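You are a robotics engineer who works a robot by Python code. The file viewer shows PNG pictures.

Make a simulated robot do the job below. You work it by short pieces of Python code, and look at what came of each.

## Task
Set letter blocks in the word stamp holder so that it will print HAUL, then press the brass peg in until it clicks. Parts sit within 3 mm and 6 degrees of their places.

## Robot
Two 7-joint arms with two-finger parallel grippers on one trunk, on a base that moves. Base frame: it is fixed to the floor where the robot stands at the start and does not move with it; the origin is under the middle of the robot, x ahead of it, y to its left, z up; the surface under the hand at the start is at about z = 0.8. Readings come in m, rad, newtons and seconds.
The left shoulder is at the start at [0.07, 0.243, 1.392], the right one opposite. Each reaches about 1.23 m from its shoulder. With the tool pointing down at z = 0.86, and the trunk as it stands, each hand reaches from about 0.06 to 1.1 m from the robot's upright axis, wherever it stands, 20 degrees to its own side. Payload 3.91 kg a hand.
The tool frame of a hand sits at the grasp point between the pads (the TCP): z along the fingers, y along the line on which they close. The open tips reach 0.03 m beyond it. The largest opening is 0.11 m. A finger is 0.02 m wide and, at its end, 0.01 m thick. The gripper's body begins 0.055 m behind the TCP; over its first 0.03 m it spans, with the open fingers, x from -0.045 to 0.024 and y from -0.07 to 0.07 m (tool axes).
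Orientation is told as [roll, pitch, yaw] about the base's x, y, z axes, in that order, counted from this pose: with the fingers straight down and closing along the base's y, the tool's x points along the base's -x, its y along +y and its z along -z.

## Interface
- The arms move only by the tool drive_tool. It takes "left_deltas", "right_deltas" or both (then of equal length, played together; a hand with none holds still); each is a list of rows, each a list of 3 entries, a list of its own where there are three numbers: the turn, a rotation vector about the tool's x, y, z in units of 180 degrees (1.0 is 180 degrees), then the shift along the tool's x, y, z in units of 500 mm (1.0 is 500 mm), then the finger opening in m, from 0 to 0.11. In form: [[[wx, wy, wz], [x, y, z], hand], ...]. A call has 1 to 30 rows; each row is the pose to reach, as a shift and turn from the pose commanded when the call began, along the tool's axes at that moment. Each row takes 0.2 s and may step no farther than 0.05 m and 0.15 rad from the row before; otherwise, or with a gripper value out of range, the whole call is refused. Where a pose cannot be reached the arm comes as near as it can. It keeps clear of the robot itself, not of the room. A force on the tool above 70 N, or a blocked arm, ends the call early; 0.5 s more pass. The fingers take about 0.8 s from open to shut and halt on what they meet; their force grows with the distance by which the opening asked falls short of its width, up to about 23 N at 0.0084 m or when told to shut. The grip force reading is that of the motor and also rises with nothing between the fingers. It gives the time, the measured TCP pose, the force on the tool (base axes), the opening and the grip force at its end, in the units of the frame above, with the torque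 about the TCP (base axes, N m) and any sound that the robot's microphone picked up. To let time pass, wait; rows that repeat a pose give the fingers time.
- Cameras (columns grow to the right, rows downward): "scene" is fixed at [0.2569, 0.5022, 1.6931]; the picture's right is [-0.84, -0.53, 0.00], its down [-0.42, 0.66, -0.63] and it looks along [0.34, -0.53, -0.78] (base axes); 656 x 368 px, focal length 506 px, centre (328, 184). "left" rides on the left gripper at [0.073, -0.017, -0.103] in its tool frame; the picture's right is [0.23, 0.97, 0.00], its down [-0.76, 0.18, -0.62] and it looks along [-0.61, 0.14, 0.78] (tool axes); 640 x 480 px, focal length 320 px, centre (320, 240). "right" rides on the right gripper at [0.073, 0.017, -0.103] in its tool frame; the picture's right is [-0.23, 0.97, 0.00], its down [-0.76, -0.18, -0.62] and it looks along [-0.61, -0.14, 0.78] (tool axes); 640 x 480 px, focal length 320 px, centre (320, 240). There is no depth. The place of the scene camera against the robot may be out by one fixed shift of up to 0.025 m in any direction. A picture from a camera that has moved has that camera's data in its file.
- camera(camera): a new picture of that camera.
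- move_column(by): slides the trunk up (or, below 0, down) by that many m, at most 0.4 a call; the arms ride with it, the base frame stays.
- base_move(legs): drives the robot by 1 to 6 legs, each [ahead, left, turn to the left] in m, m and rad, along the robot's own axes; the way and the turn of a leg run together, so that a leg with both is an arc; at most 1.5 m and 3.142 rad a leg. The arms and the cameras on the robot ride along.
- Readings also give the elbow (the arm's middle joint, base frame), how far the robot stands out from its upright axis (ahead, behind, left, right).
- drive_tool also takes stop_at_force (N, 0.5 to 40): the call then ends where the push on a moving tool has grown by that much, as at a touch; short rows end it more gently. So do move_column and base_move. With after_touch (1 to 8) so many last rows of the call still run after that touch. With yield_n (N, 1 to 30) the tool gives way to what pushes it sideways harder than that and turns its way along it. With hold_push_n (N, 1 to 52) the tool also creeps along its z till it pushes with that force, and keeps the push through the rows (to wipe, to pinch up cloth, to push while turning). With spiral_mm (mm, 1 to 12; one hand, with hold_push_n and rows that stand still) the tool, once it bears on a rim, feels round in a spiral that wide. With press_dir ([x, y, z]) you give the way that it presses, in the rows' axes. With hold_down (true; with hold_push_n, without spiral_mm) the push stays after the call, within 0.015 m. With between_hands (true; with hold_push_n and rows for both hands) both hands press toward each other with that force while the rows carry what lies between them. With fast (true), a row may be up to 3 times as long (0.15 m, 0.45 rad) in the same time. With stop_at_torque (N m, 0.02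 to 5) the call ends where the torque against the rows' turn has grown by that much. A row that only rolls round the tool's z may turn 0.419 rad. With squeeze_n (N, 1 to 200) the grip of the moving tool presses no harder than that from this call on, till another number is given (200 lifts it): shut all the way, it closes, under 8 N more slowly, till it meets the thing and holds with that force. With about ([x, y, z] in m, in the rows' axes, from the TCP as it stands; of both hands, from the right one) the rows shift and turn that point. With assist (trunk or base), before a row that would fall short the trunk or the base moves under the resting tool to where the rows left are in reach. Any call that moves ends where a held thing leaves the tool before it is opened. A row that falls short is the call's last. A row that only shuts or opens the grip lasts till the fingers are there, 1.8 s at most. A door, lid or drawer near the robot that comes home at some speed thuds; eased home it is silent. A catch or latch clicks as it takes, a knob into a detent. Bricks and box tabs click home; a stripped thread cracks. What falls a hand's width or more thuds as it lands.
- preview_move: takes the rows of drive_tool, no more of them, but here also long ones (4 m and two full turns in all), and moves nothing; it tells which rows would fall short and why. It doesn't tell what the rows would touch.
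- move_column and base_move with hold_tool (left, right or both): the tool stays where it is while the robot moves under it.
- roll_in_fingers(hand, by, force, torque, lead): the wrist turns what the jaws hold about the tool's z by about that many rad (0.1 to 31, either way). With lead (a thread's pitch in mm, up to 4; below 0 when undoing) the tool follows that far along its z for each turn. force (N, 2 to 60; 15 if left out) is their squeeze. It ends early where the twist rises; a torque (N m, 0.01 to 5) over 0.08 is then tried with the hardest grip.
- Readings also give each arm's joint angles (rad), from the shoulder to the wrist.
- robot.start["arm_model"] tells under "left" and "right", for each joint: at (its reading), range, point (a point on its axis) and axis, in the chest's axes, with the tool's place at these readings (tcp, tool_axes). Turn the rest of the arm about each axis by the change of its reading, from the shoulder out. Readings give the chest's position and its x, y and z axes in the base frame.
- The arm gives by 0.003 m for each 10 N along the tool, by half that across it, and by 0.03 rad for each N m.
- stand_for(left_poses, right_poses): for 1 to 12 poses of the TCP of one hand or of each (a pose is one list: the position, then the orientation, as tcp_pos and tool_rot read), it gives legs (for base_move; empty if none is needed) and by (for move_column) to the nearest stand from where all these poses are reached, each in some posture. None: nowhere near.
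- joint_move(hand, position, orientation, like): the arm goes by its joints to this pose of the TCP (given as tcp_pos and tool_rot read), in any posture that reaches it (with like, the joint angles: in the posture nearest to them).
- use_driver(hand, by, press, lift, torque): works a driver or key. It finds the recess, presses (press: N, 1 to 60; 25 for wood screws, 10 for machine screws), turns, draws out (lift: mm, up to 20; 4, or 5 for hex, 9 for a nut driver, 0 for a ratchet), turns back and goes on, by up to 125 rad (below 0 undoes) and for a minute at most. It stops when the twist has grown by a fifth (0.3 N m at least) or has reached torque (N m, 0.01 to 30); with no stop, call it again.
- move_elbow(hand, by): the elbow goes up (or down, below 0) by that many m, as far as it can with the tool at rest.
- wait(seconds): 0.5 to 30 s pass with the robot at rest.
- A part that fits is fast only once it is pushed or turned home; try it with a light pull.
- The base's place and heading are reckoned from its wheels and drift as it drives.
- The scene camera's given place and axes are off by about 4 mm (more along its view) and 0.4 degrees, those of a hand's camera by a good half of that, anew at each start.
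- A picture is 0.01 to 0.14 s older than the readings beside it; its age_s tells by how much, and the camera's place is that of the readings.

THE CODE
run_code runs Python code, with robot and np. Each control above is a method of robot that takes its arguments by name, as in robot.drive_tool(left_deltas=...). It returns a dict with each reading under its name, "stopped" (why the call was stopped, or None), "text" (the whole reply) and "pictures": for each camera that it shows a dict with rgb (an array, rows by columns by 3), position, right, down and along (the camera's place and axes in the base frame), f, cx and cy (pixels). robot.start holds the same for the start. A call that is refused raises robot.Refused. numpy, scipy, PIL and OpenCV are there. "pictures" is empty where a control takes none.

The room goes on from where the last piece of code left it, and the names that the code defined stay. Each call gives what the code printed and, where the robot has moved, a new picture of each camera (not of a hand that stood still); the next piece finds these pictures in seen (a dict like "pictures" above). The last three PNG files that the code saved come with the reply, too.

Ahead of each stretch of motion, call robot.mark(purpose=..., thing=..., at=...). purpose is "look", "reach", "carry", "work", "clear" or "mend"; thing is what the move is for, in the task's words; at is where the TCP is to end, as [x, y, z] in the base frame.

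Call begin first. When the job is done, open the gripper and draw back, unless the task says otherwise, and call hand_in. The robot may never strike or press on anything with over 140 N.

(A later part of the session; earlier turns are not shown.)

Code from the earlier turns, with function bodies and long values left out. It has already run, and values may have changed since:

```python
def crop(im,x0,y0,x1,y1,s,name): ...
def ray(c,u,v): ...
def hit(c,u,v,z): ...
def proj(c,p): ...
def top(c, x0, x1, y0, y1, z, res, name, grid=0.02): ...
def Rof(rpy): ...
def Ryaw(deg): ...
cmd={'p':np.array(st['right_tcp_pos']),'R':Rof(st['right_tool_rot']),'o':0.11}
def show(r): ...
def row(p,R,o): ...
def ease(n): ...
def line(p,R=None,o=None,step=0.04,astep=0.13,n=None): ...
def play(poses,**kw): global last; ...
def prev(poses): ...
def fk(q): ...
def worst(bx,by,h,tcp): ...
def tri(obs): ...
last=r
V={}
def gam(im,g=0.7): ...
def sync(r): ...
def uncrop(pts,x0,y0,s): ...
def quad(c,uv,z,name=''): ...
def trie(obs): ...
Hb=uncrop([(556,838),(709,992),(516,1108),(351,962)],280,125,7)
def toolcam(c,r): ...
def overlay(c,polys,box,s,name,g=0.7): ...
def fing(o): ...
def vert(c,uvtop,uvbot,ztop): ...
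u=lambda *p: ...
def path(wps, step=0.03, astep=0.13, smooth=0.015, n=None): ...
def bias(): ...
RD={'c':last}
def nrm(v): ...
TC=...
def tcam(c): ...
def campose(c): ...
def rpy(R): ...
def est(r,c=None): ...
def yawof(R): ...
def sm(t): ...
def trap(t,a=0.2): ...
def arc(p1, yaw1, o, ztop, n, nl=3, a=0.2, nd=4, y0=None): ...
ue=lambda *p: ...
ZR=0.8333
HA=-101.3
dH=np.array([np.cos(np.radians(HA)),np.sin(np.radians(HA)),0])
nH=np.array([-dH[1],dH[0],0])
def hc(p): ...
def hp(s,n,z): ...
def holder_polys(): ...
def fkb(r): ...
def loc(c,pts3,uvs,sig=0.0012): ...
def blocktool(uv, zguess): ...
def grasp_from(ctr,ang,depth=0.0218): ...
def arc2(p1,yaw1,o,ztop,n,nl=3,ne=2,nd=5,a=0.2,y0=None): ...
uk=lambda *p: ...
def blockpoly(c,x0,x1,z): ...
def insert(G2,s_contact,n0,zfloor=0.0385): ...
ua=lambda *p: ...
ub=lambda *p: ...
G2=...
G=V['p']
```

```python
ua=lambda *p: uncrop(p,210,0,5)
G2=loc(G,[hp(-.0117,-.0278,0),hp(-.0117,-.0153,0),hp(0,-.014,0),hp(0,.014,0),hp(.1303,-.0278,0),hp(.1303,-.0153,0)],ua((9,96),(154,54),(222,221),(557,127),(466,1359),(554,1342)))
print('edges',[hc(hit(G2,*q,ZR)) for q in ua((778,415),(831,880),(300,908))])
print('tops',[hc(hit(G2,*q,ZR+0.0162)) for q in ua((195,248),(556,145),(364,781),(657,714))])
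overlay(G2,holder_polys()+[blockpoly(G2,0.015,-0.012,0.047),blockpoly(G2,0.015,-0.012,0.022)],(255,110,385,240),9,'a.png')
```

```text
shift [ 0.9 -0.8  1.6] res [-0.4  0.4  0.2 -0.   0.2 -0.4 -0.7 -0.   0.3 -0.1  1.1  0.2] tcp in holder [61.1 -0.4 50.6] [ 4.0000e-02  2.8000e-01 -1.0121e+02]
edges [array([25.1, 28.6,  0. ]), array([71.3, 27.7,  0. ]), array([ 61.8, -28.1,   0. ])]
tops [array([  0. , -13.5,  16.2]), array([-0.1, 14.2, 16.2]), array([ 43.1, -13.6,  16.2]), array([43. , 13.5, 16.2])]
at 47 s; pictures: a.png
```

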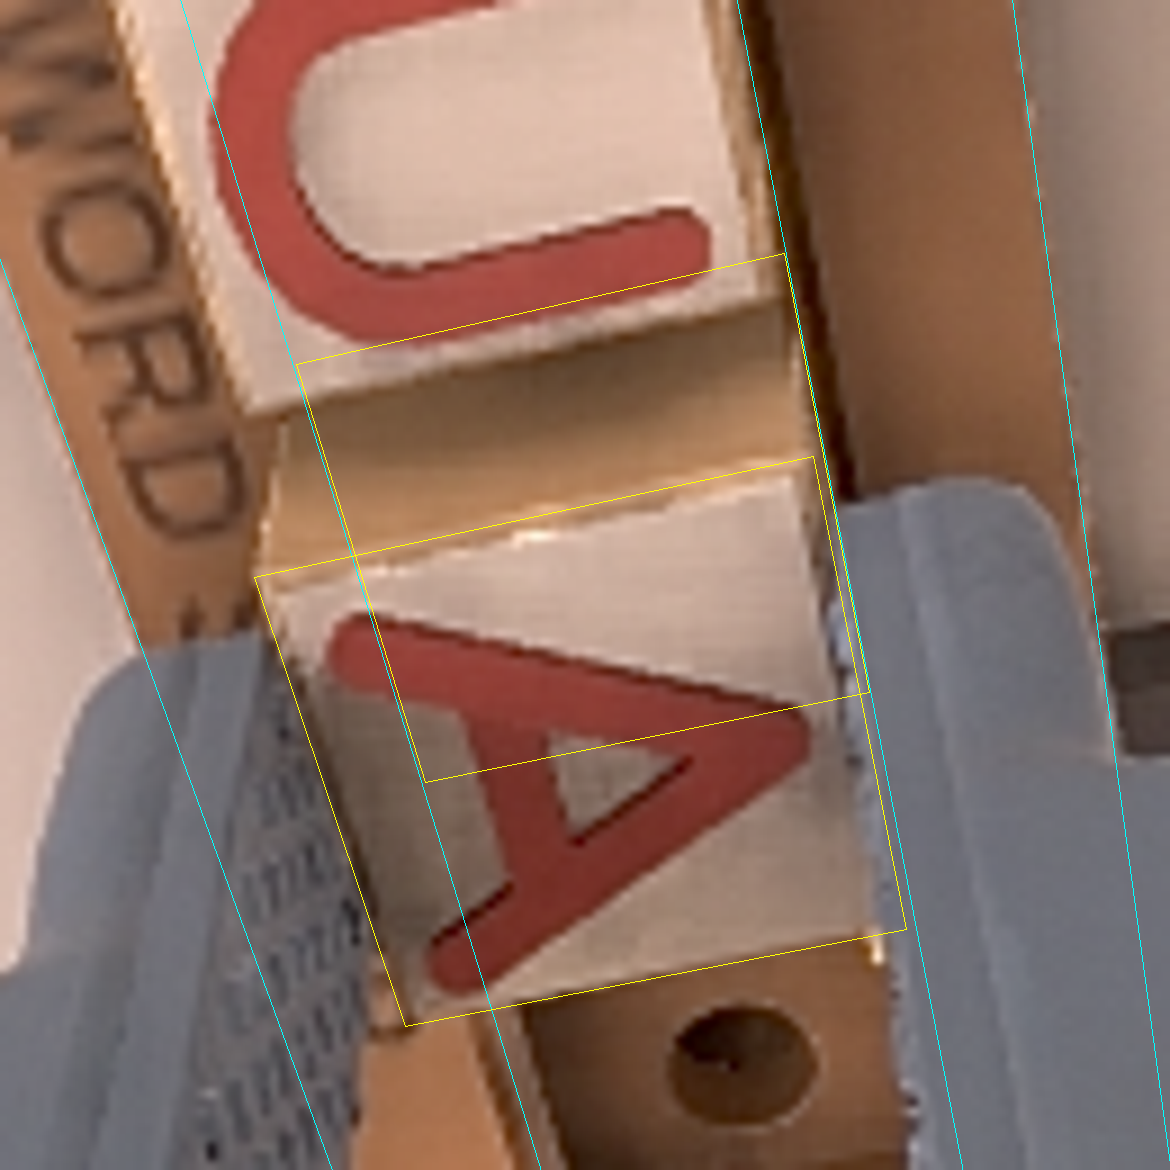

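```python
cmd['p'],cmd['R']=campose(G2); cmd['p'][2]=ZR+0.049
p0=cmd['p'].copy()
ps=[(p0+nH*0.0007+[0,0,-d],cmd['R'],0.0) for d in (0.0,0.0015,0.0035,0.006,0.0085,0.0105,0.012,0.0135,0.015)]
r=play(ps,stop_at_force=4.0); h=hc(r['right_tcp_pos']); print(h)
```

```text
t 49.5 pos [0.5024, -0.2244, 0.8736] rot [   0.      0.34 -101.13] F [1.0, -0.3, 1.1] T [-0.02, 0.0, 0.02] open 0.027 gf 22.7 stopped stopped in row 8 (right hand): the force on the tool changed by as much as was asked; the commanded pose now lies on the row's line, as far along as the tool got
   joints [0.658, 0.723, -0.761, 1.494, 0.932, -1.597, 1.745] elbow [-0.0016, -0.1773, 1.0759] []
[59.2 -0.9 40.3]
at 49 s; pictures: scene, right
```

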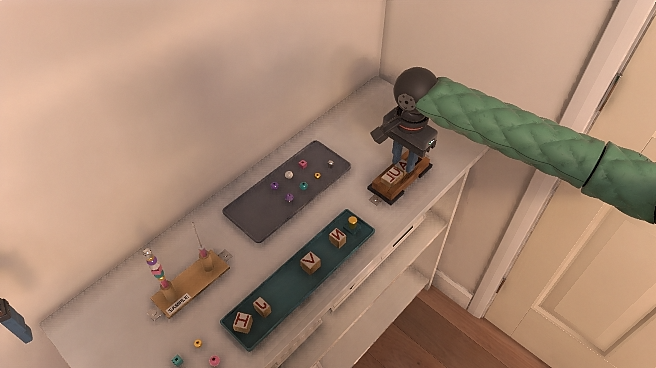

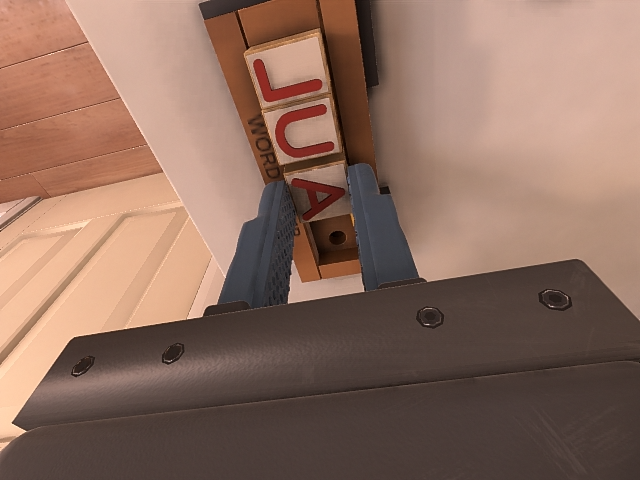

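```python
p0=cmd['p'].copy()
r=play([(p0-dH*s,cmd['R'],0.0) for s in (0.0012,0.0024,0.0034,0.0042,0.0048)],stop_at_force=2.5); print(hc(r['right_tcp_pos']))
G=robot.camera(camera='right')['pictures']['right']; V['q']=G
crop(gam(G['rgb']),195,0,390,290,5,'a.png')
```

```text
t 51.1 pos [0.5031, -0.22, 0.873] rot [   0.11    0.23 -101.24] F [-0.2, -1.8, 1.0] T [-0.07, -0.01, -0.02] open 0.027 gf 23.0 stopped stopped in row 5 (right hand): the force on the tool changed by as much as was asked; the commanded pose now lies on the row's line, as far along as the tool got
   joints [0.656, 0.721, -0.763, 1.501, 0.927, -1.599, 1.752] elbow [-0.0044, -0.1822, 1.0734] []
[54.7 -1.1 39.7]
at 51 s; pictures: scene, right, a.png
```

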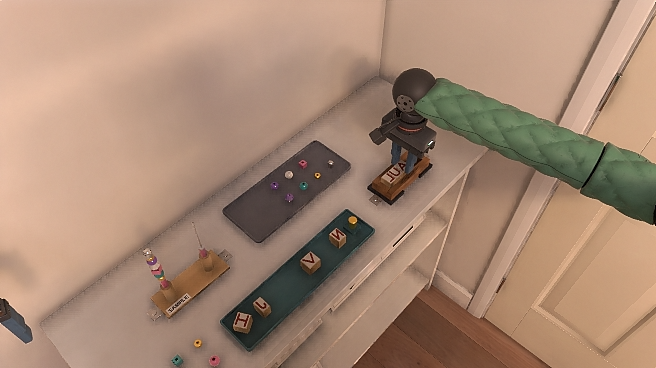

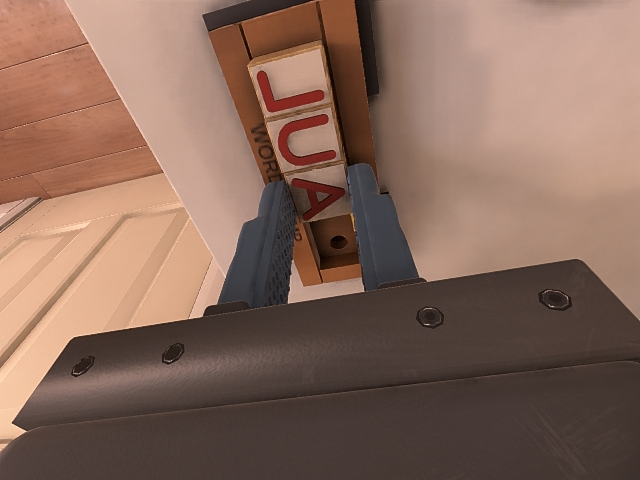

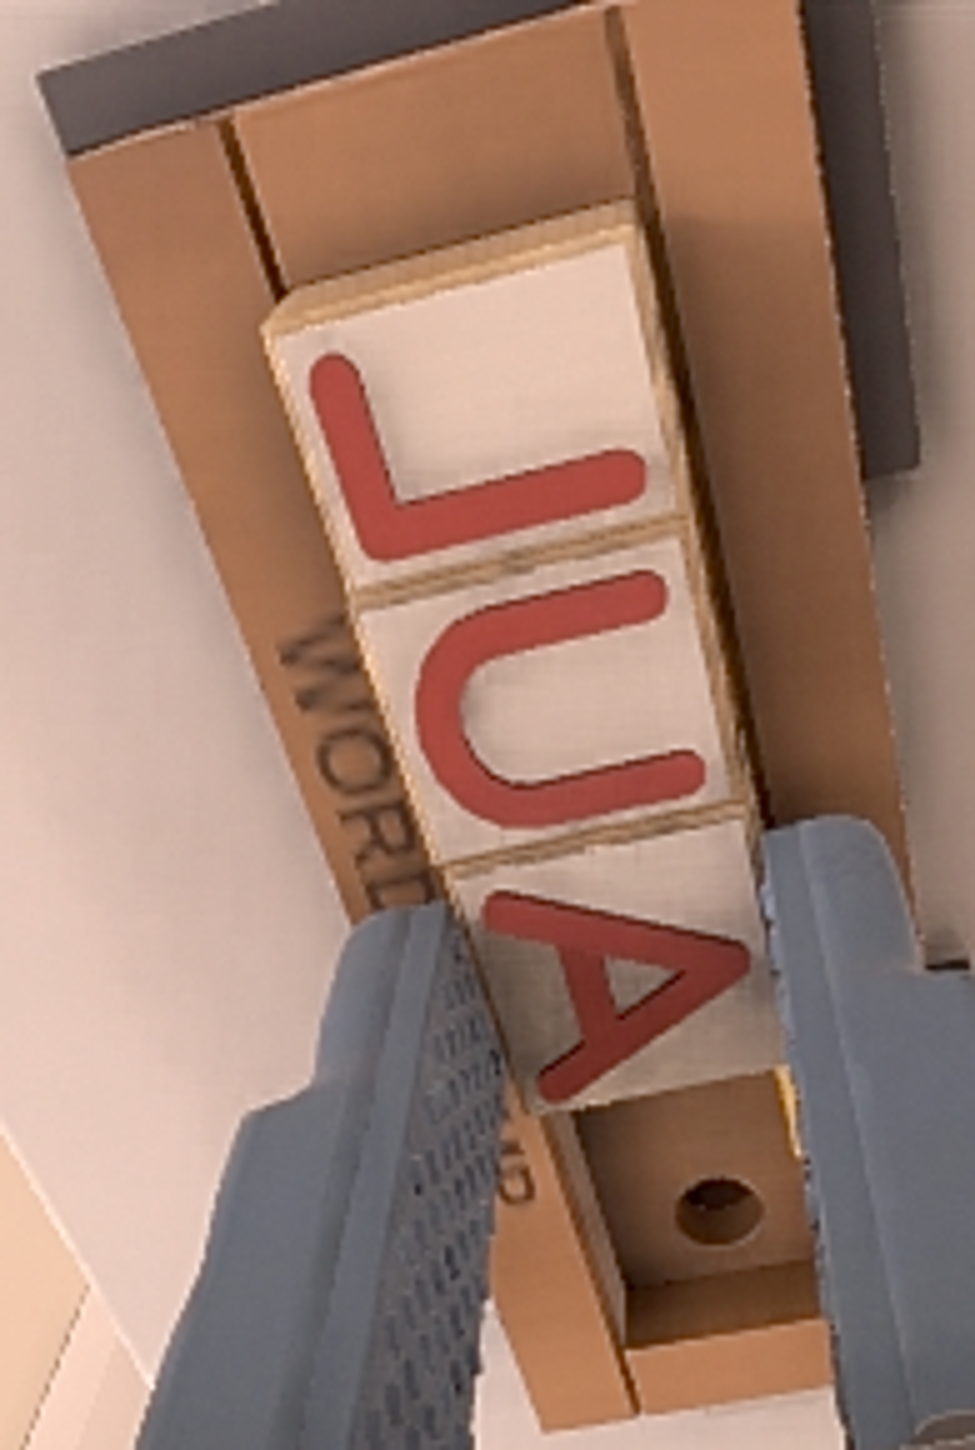

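```python
Jb=uncrop([(343,553),(660,508),(670,678),(370,718)],280,125,7); QJ=quad(V['b'],Jb,0.8365,'J')
gH=np.array([0.5866,0.2534,0.858]); RgH=Ryaw(19.5); print(((QJ-gH)@RgH).round(4))
cmd['p'],cmd['R']=est(last,G)
robot.mark(purpose='clear',thing='letter block A',at=(cmd['p']+[0,0,0.03]).tolist())
r=play([(cmd['p'],cmd['R'],0.038)])
ps=arc2(gH+[0,0,0.024],19.5,0.038,0.91,22,nl=3,ne=0,nd=5)
prev(ps)
robot.mark(purpose='reach',thing='letter block H',at=gH.tolist())
r=play(ps)
G=robot.camera(camera='right')['pictures']['right']; V['r']=G
crop(gam(G['rgb']),230,110,380,230,8,'a.png')
```

```text
J ctr [0.5755 0.2105 0.8365] len [27.6 18.1 27.6 18.1] ang [ 168.3   77.7  -11.8 -102.3]
[[ 0.0178 -0.0516  0.0215]
 [ 0.0413 -0.0373  0.0215]
 [ 0.0318 -0.0219  0.0215]
 [ 0.0082 -0.0362  0.0215]]
t 52.0 pos [0.5035, -0.2197, 0.8735] rot [   0.      0.23 -101.13] F [-0.3, 0.9, 0.1] T [0.0, -0.03, 0.01] open 0.0378 gf 0.1 stopped None
   joints [0.658, 0.719, -0.763, 1.501, 0.927, -1.602, 1.752] elbow [-0.0028, -0.179, 1.0726] []
max step 0.036 0.138
every row is in reach
t 56.8 pos [0.59, 0.2511, 0.8835] rot [ 0.    0.11 19.14] F [0.0, -0.6, 0.3] T [0.03, 0.03, -0.02] open 0.0378 gf 0.1 stopped None
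   joints [0.871, 0.333, -1.316, 1.719, 0.913, -1.646, 0.431] elbow [0.202, -0.0743, 1.0621] []
at 57 s; pictures: scene, right, a.png
```

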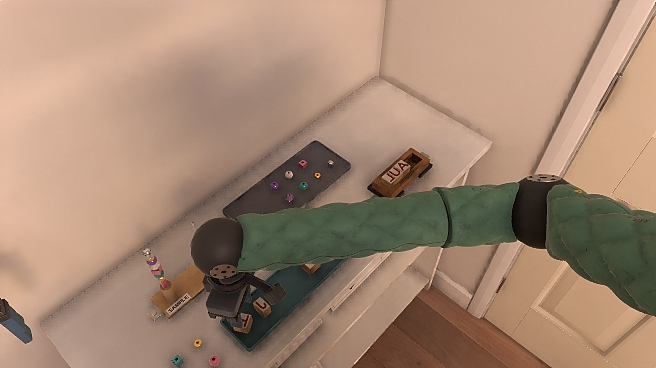

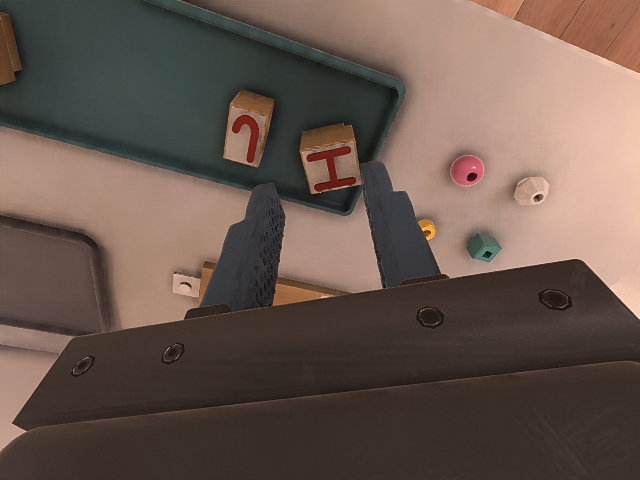

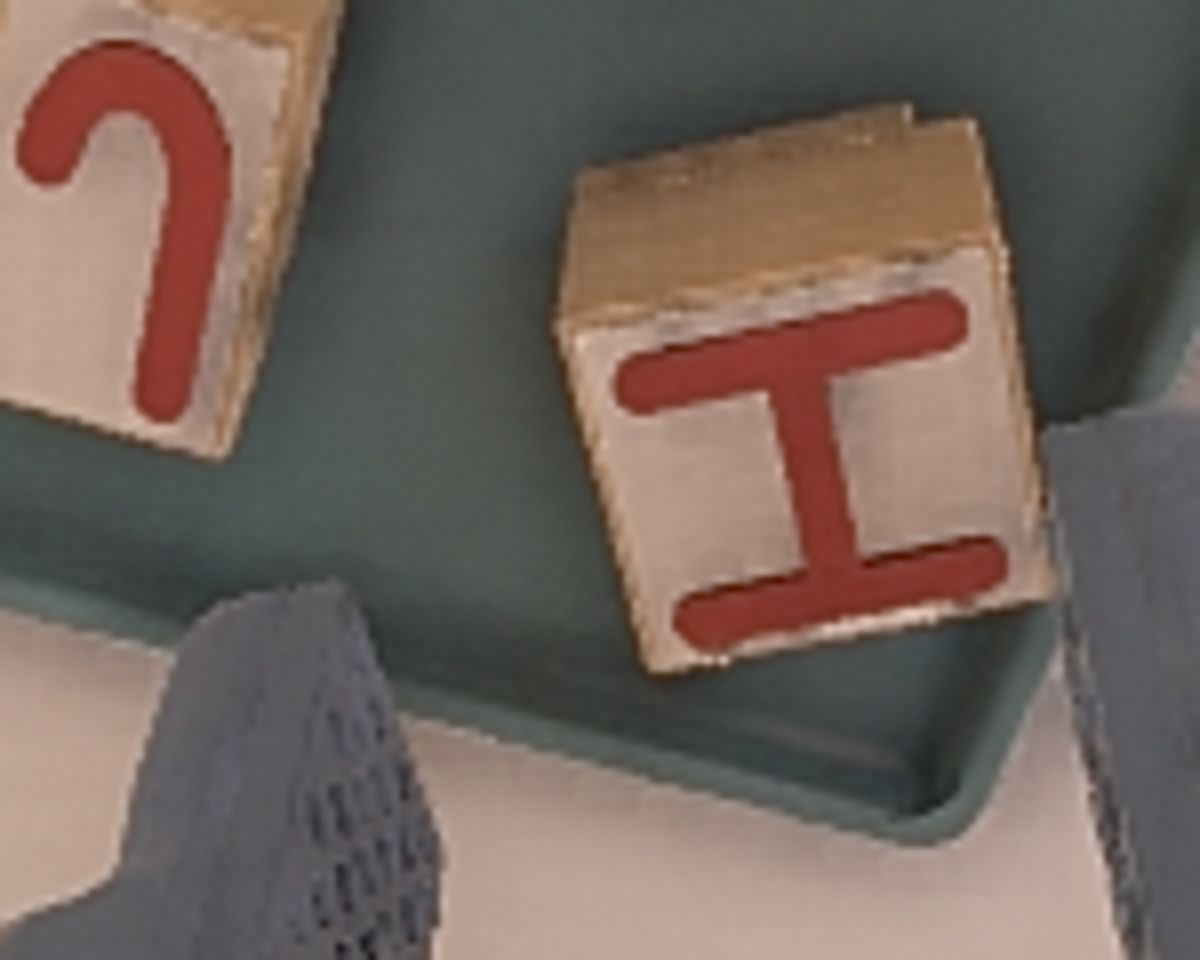

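```python
Hr=uncrop([(555,321),(1001,229),(1063,591),(648,678)],230,110,8)
cmd['p'],cmd['R']=est(last,V['r']); print(cmd['p'])
ctr,ang=blocktool(Hr,cmd['p'][2]-0.8365); print(ctr,ang)
g,Rg=grasp_from(ctr,ang,0.0215); print(g,yawof(Rg))
assert np.linalg.norm(g-gH)<0.008
p0=cmd['p']; d=g-p0
ps=[(p0+d*[a,a,b],Rg,0.038) for a,b in ((0.35,0.1),(0.85,0.3),(1,0.55),(1,0.85),(1,1))]
r=play(ps+[(g,Rg,0.0)])
```

```text
[0.5898478  0.25071953 0.88310082]
tool ctr [0.0022 0.0066 0.0446] len [27.1 24.5 27.7 25.2] ang [ 91.1 179.9 -90.3   1.4]
tool ctr [0.0012 0.0064 0.0466] len [27.4 24.9 28.1 25.6] ang [ 91.1 179.9 -90.3   1.4]
tool ctr [0.0002 0.0063 0.0486] len [27.8 25.2 28.4 25.9] ang [ 91.1 179.9 -90.3   1.4]
[0.00119871 0.00644749 0.04660082] 0.5160939702219621
[0.58674868 0.25565386 0.85800666] 18.538080885256356
t 58.8 pos [0.5881, 0.2574, 0.8581] rot [ 0.17 -0.11 18.62] F [0.1, 0.2, 0.2] T [-0.03, -0.03, 0.02] open 0.0269 gf 22.8 stopped None
   joints [0.845, 0.328, -1.328, 1.698, 0.885, -1.614, 0.435] elbow [0.1947, -0.0665, 1.0515] []
at 59 s; pictures: scene, right
```

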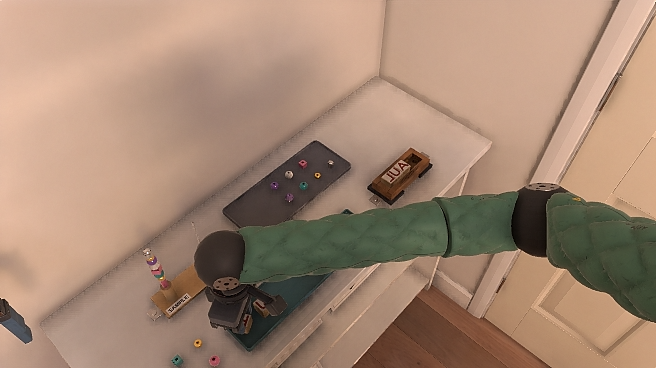

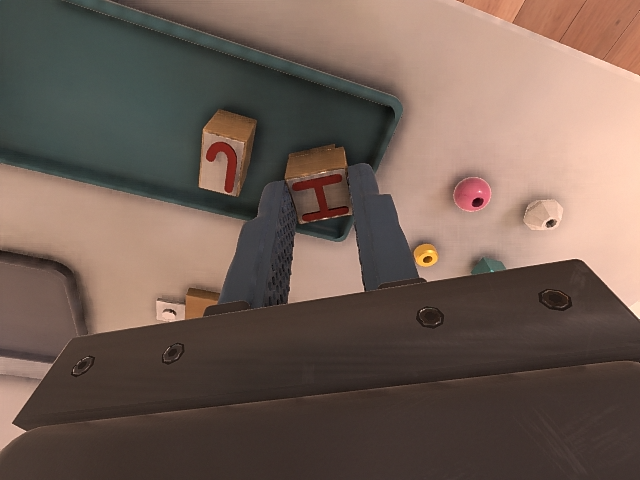

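```python
V['s']=seen['right']; RD['s']=last
cmd['p'],cmd['R']=est(last,V['s'])
ps=arc2(hp(0.0885,-0.0008,0.055),HA,0.0,0.92,24,nd=4)
print([hc(q[0]) for q in ps[-6:]]); prev(ps)
robot.mark(purpose='carry',thing='letter block H',at=hp(0.082,-0.001,0.0385).tolist())
r=play(ps)
G=robot.camera(camera='right')['pictures']['right']; V['t']=G
print(hc(last['right_tcp_pos']),hc(campose(G)[0]),rpy(campose(G)[1]))
crop(gam(G['rgb']),200,0,390,150,7,'a.png')
crop(gam(G['rgb']),255,120,395,260,9,'b.png')
overlay(G,holder_polys(),(200,0,400,270),5,'c.png')
```

```text
max step 0.039 0.138
[array([57.8, -1.4, 86.7]), array([74.8, -1.1, 86.7]), array([85.1, -0.9, 81.7]), array([88.5, -0.8, 70.8]), array([88.5, -0.8, 60. ]), array([88.5, -0.8, 55. ])]
every row is in reach
t 63.9 pos [0.4985, -0.2512, 0.8872] rot [-6.0000e-02 -2.3000e-01 -1.0101e+02] F [0.0, -0.2, -0.8] T [-0.03, 0.01, -0.01] open 0.0269 gf 22.5 stopped None
   joints [0.679, 0.742, -0.754, 1.475, 0.944, -1.606, 1.709] elbow [-0.0067, -0.1892, 1.0855] []
[86.2  0.5 53.9] [88.5  0.2 54.4] [  -0.14   -0.16 -100.91]
at 64 s; pictures: scene, right, a.png, b.png, c.png
```

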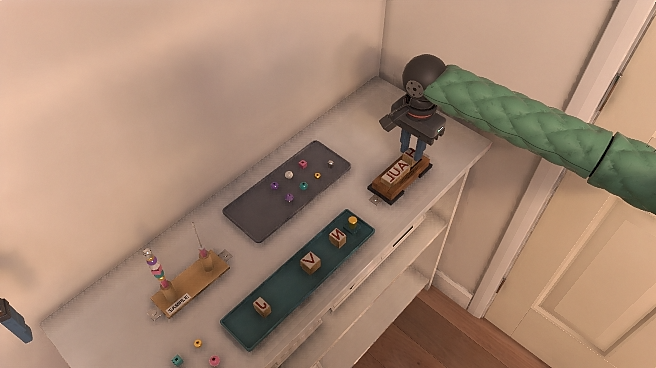

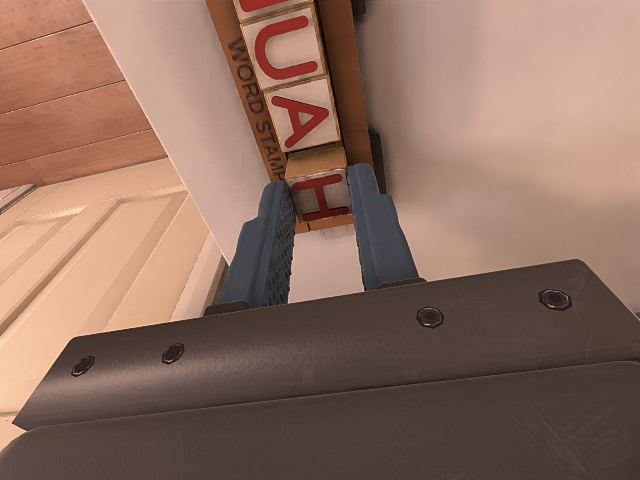

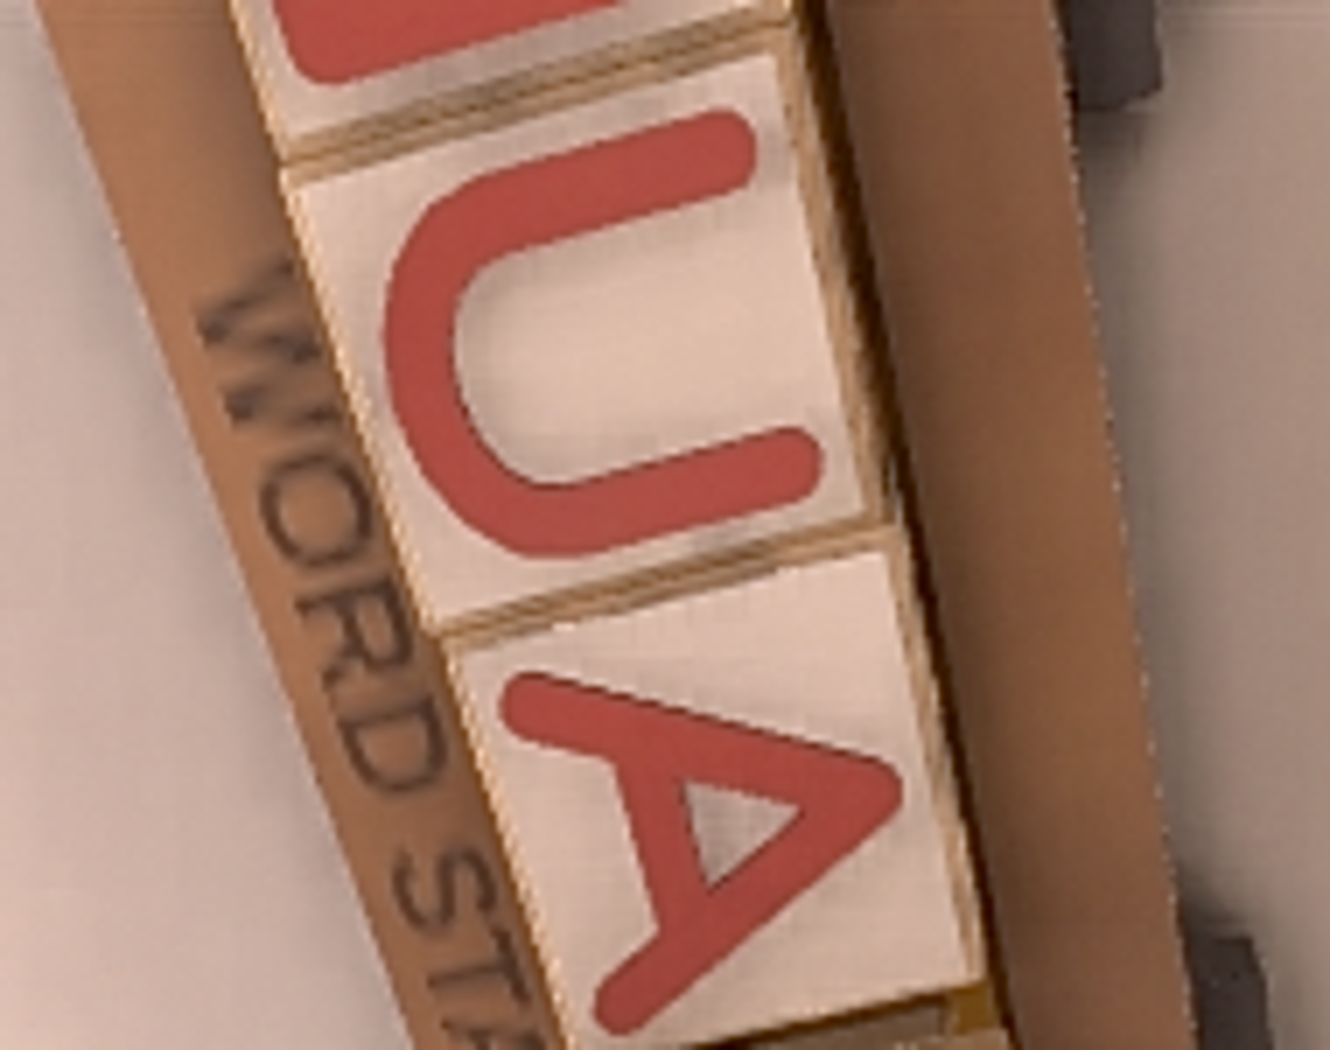

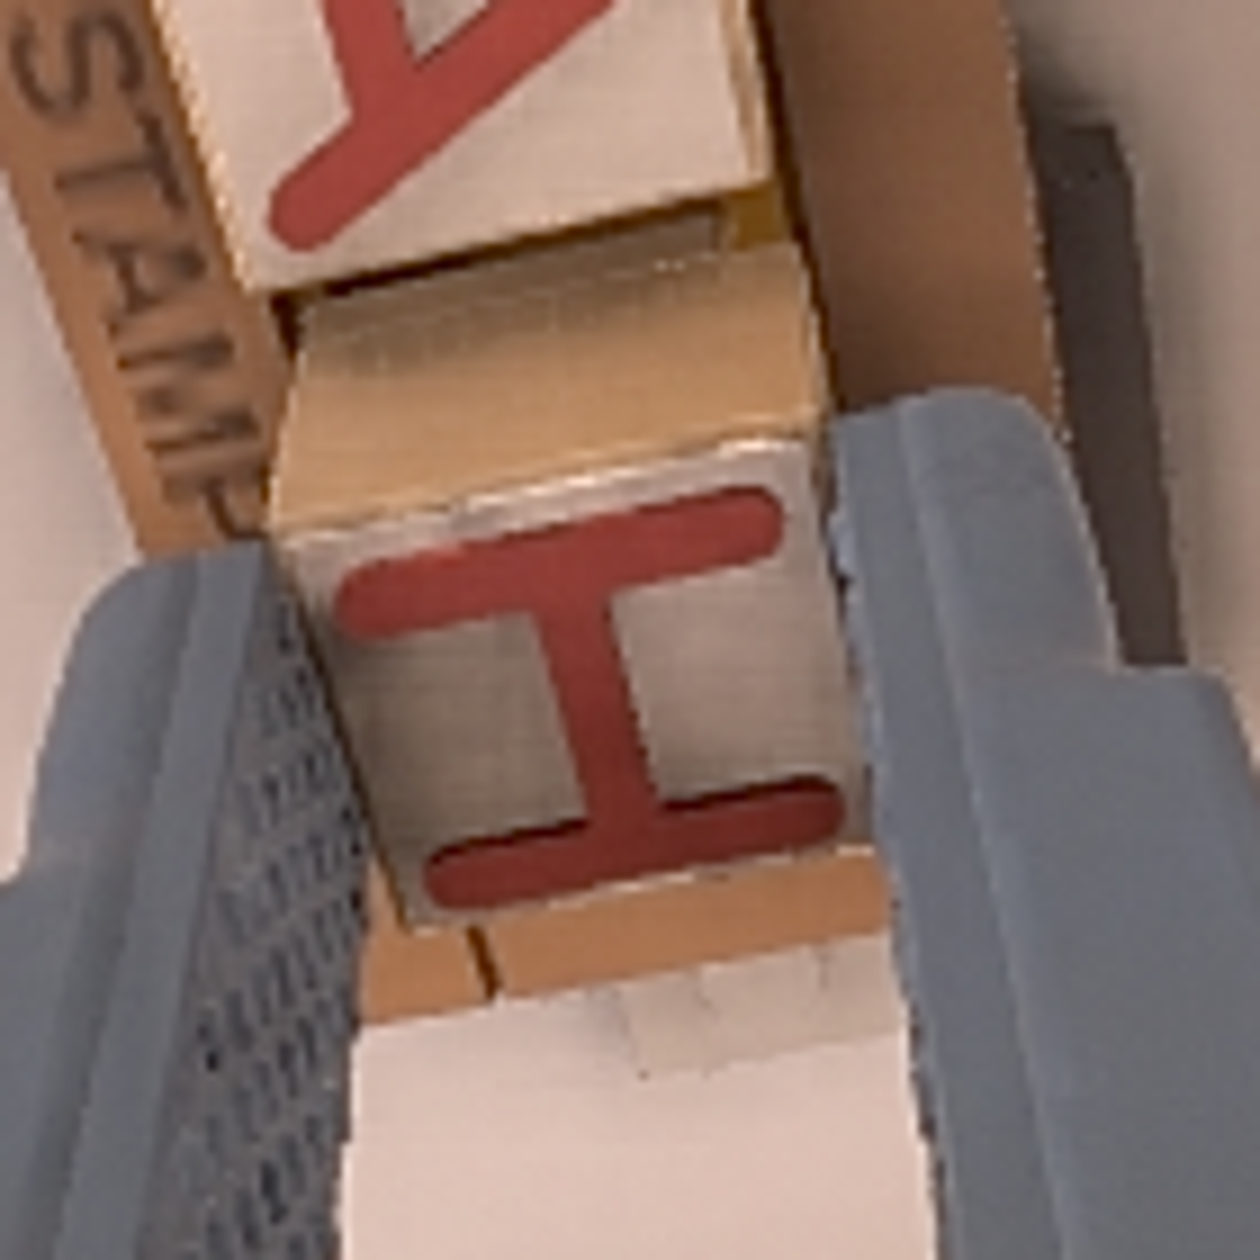

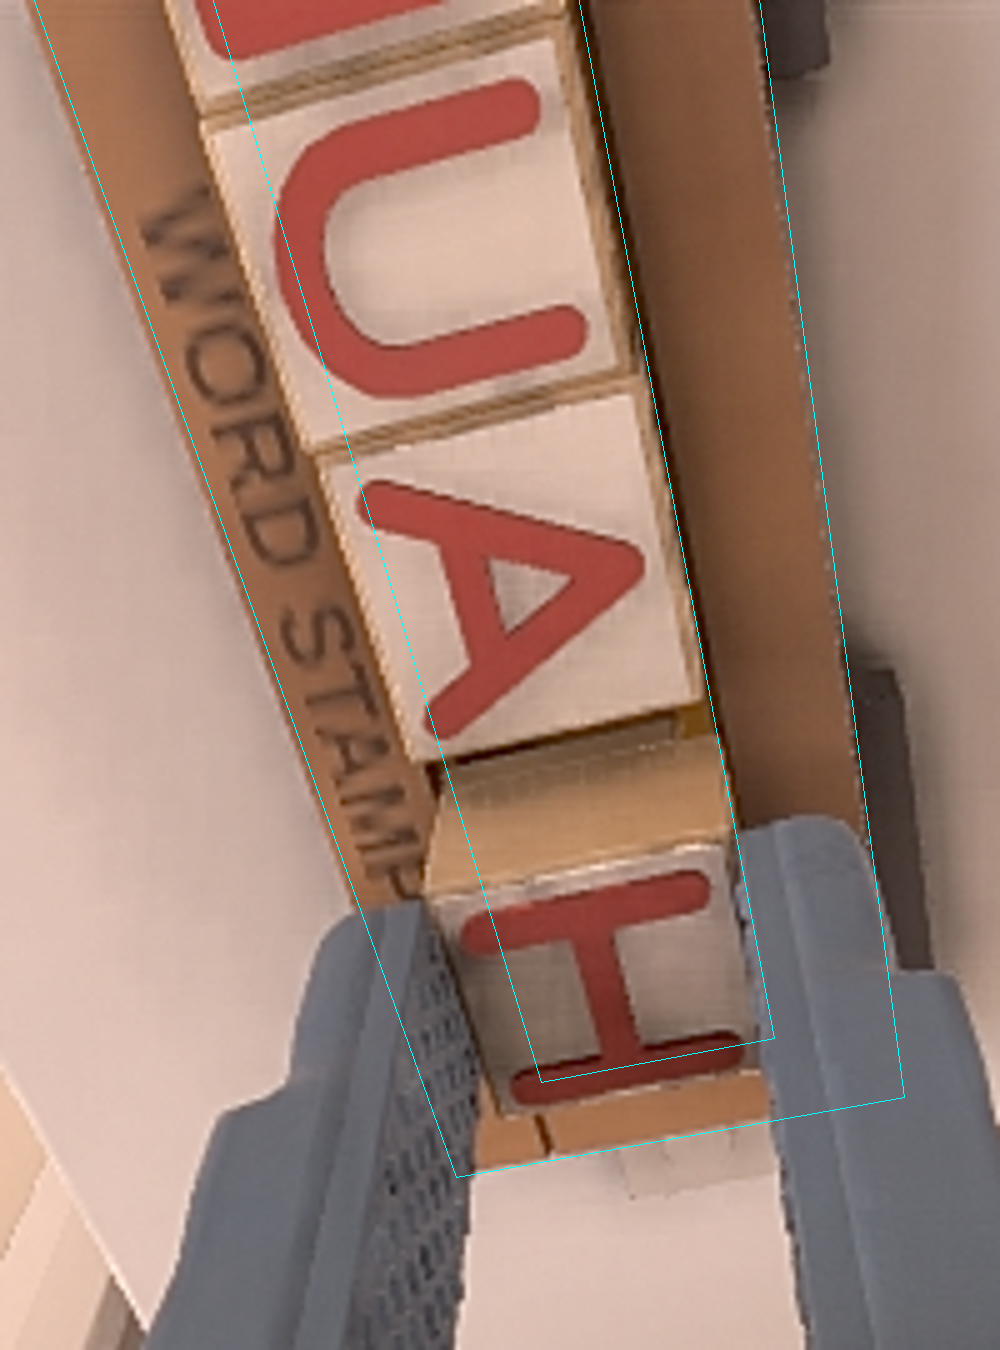

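```python
ua=lambda *p: uncrop(p,200,0,7); ub=lambda *p: uncrop(p,255,120,9)
G2=loc(G,[hp(.0196,-.0137,0.0162),hp(.0196,.0139,0.0162),hp(.043,-.0137,0.0162),hp(.1303,-.0153,0)],ua((277,166),(797,20),(428,637))+ub((488,1001)))
print('edges',[hc(hit(G2,*q,ZR)) for q in ua((1072,110),(1180,900),(74,110),(408,1040))+ub((1061,430),(138,555))])
print('tops',[hc(hit(G2,*q,ZR+0.0162)) for q in ub((244,298),(775,181))])
print('H',[hit(TC,*q,0.022).round(4) for q in ub((267,531),(820,415),(409,931))],[hit(TC,*q,0.047).round(4) for q in ub((305,308),(720,212))])
```

```text
shift [ 0.7 -0.1  0.4] res [ 0.4 -0.  -0.7  0.2  0.1 -0.6  0.4  0.7] tcp in holder [88.4  0.9 54.7] [  -0.14   -0.16 -100.91]
edges [array([27.7, 28.2,  0. ]), array([74.6, 28.4,  0. ]), array([ 15. , -27.9,   0. ]), array([ 72.3, -28.1,   0. ]), array([96., 28.,  0.]), array([ 91.8, -28. ,   0. ])]
tops [array([ 70.9, -13.3,  16.2]), array([70.9, 14.5, 16.2])]
H [array([ 0.0127, -0.0128,  0.022 ]), array([0.0125, 0.0142, 0.022 ]), array([-0.0117, -0.0124,  0.022 ])] [array([ 0.0131, -0.0128,  0.047 ]), array([0.0132, 0.0105, 0.047 ])]
at 64 s; pictures: none, as the robot has not moved
```

```python
RH=Ryaw(-101.2)
insert(G2,0.0835,-0.0001)
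G=robot.camera(camera='right')['pictures']['right']; V['u']=G
crop(gam(G['rgb']),200,0,400,270,5,'a.png')
```

```text
t 66.0 pos [0.4971, -0.2486, 0.8724] rot [ 2.3000e-01 -6.0000e-02 -1.0153e+02] F [0.4, -0.9, 1.5] T [-0.07, -0.01, 0.02] open 0.0269 gf 22.9 stopped stopped in row 8 (right hand): the force on the tool changed by as much as was asked; the commanded pose now lies on the row's line, as far along as the tool got
   joints [0.663, 0.737, -0.752, 1.463, 0.937, -1.583, 1.71] elbow [-0.0093, -0.1848, 1.0797] []
[83.9 -1.4 39.1]
t 66.9 pos [0.4968, -0.2487, 0.8719] rot [ 2.9000e-01  6.0000e-02 -1.0147e+02] F [1.4, -0.2, 0.1] T [0.02, -0.01, 0.04] open 0.0269 gf 22.6 stopped stopped in row 2 (right hand): the force on the tool changed by as much as was asked; the commanded pose now lies on the row's line, as far along as the tool got
   joints [0.661, 0.737, -0.75, 1.464, 0.937, -1.583, 1.712] elbow [-0.0085, -0.1858, 1.0776] []
[84.1 -1.7 38.6]
at 67 s; pictures: scene, right, a.png
```

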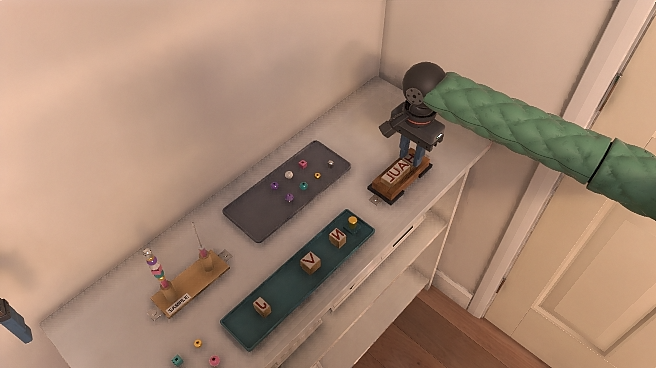

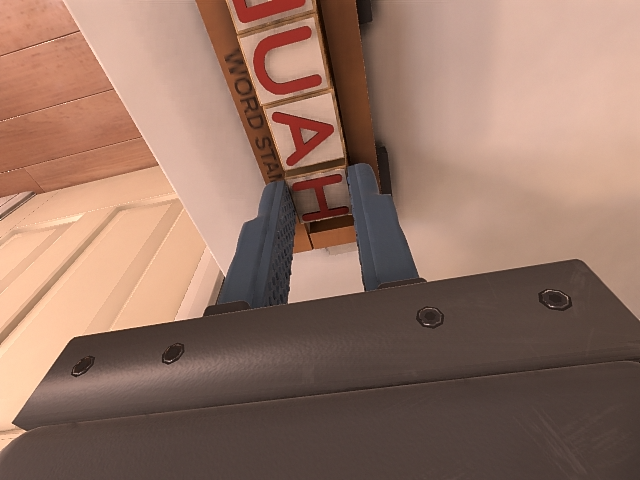

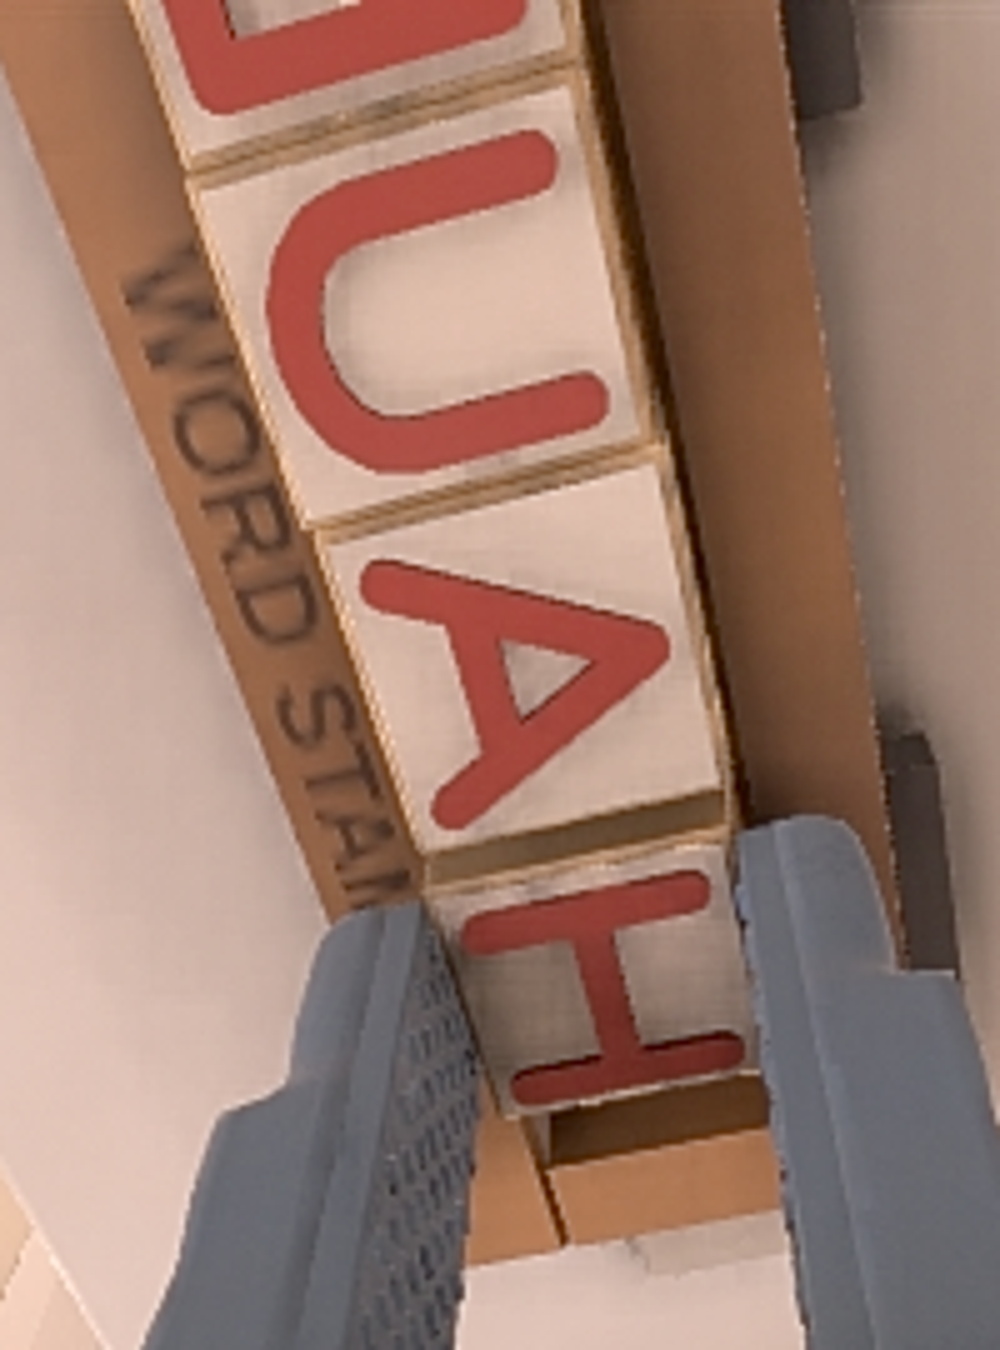

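```python
p0=cmd['p'].copy()+nH*0.0005
r=play([(p0-dH*s,cmd['R'],0.0) for s in (0.0008,0.0018,0.0028,0.0036,0.0042)],stop_at_force=3.5); print(hc(r['right_tcp_pos']))
G=robot.camera(camera='right')['pictures']['right']; V['v']=G
crop(gam(G['rgb']),200,0,400,270,5,'a.png')
```

```text
t 68.0 pos [0.499, -0.2455, 0.8728] rot [ 2.3000e-01 -6.0000e-02 -1.0153e+02] F [1.0, -0.2, 0.4] T [0.01, -0.03, -0.01] open 0.0269 gf 22.8 stopped None
   joints [0.661, 0.735, -0.752, 1.468, 0.934, -1.585, 1.716] elbow [-0.009, -0.1836, 1.0792] []
[80.5 -0.1 39.5]
at 68 s; pictures: scene, a.png
```

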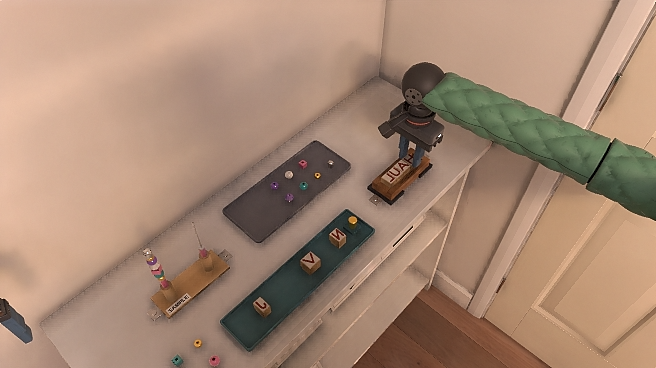

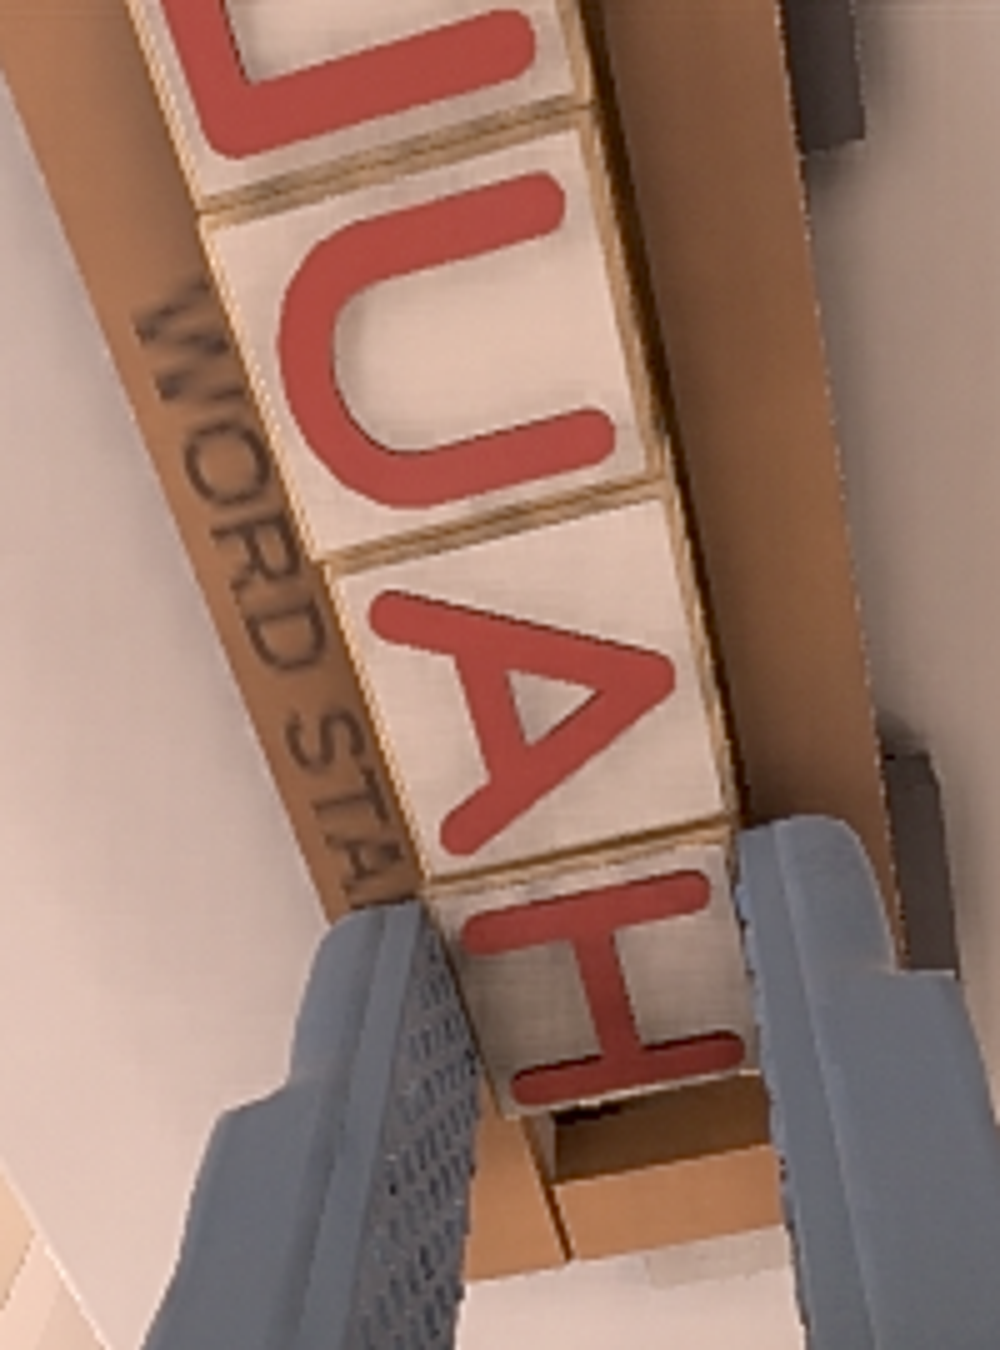

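```python
cmd['p'],cmd['R']=est(last,G)
robot.mark(purpose='clear',thing='letter block H',at=(cmd['p']+[0,0,0.03]).tolist())
r=play([(cmd['p'],cmd['R'],0.038)])
gP=np.array([0.5259,-0.0327,0.867])+dH*0.003
ps=arc2(gP+[0,0,0.025],-101.2,0.038,0.91,12,nl=3,ne=0,nd=4)
robot.mark(purpose='reach',thing='brass peg',at=gP.tolist())
r=play(ps)
G=robot.camera(camera='right')['pictures']['right']; V['w']=G; RD['w']=last
crop(gam(G['rgb']),260,90,370,210,10,'a.png')
```

```text
t 68.6 pos [0.4972, -0.2462, 0.8728] rot [ 2.3000e-01 -6.0000e-02 -1.0147e+02] F [0.0, -0.9, 0.0] T [-0.02, -0.01, -0.04] open 0.038 gf 0.1 stopped None
   joints [0.661, 0.735, -0.752, 1.47, 0.935, -1.588, 1.717] elbow [-0.009, -0.1836, 1.0792] []
max step 0.034 0.004
t 71.3 pos [0.525, -0.0348, 0.8916] rot [ 1.1000e-01 -6.0000e-02 -1.0153e+02] F [-0.5, 0.2, -0.1] T [0.01, -0.01, 0.0] open 0.038 gf 0.2 stopped None
   joints [0.614, 0.597, -0.819, 1.733, 0.834, -1.73, 2.035] elbow [0.0287, -0.1342, 1.0301] []
at 71 s; pictures: scene, right, a.png
```

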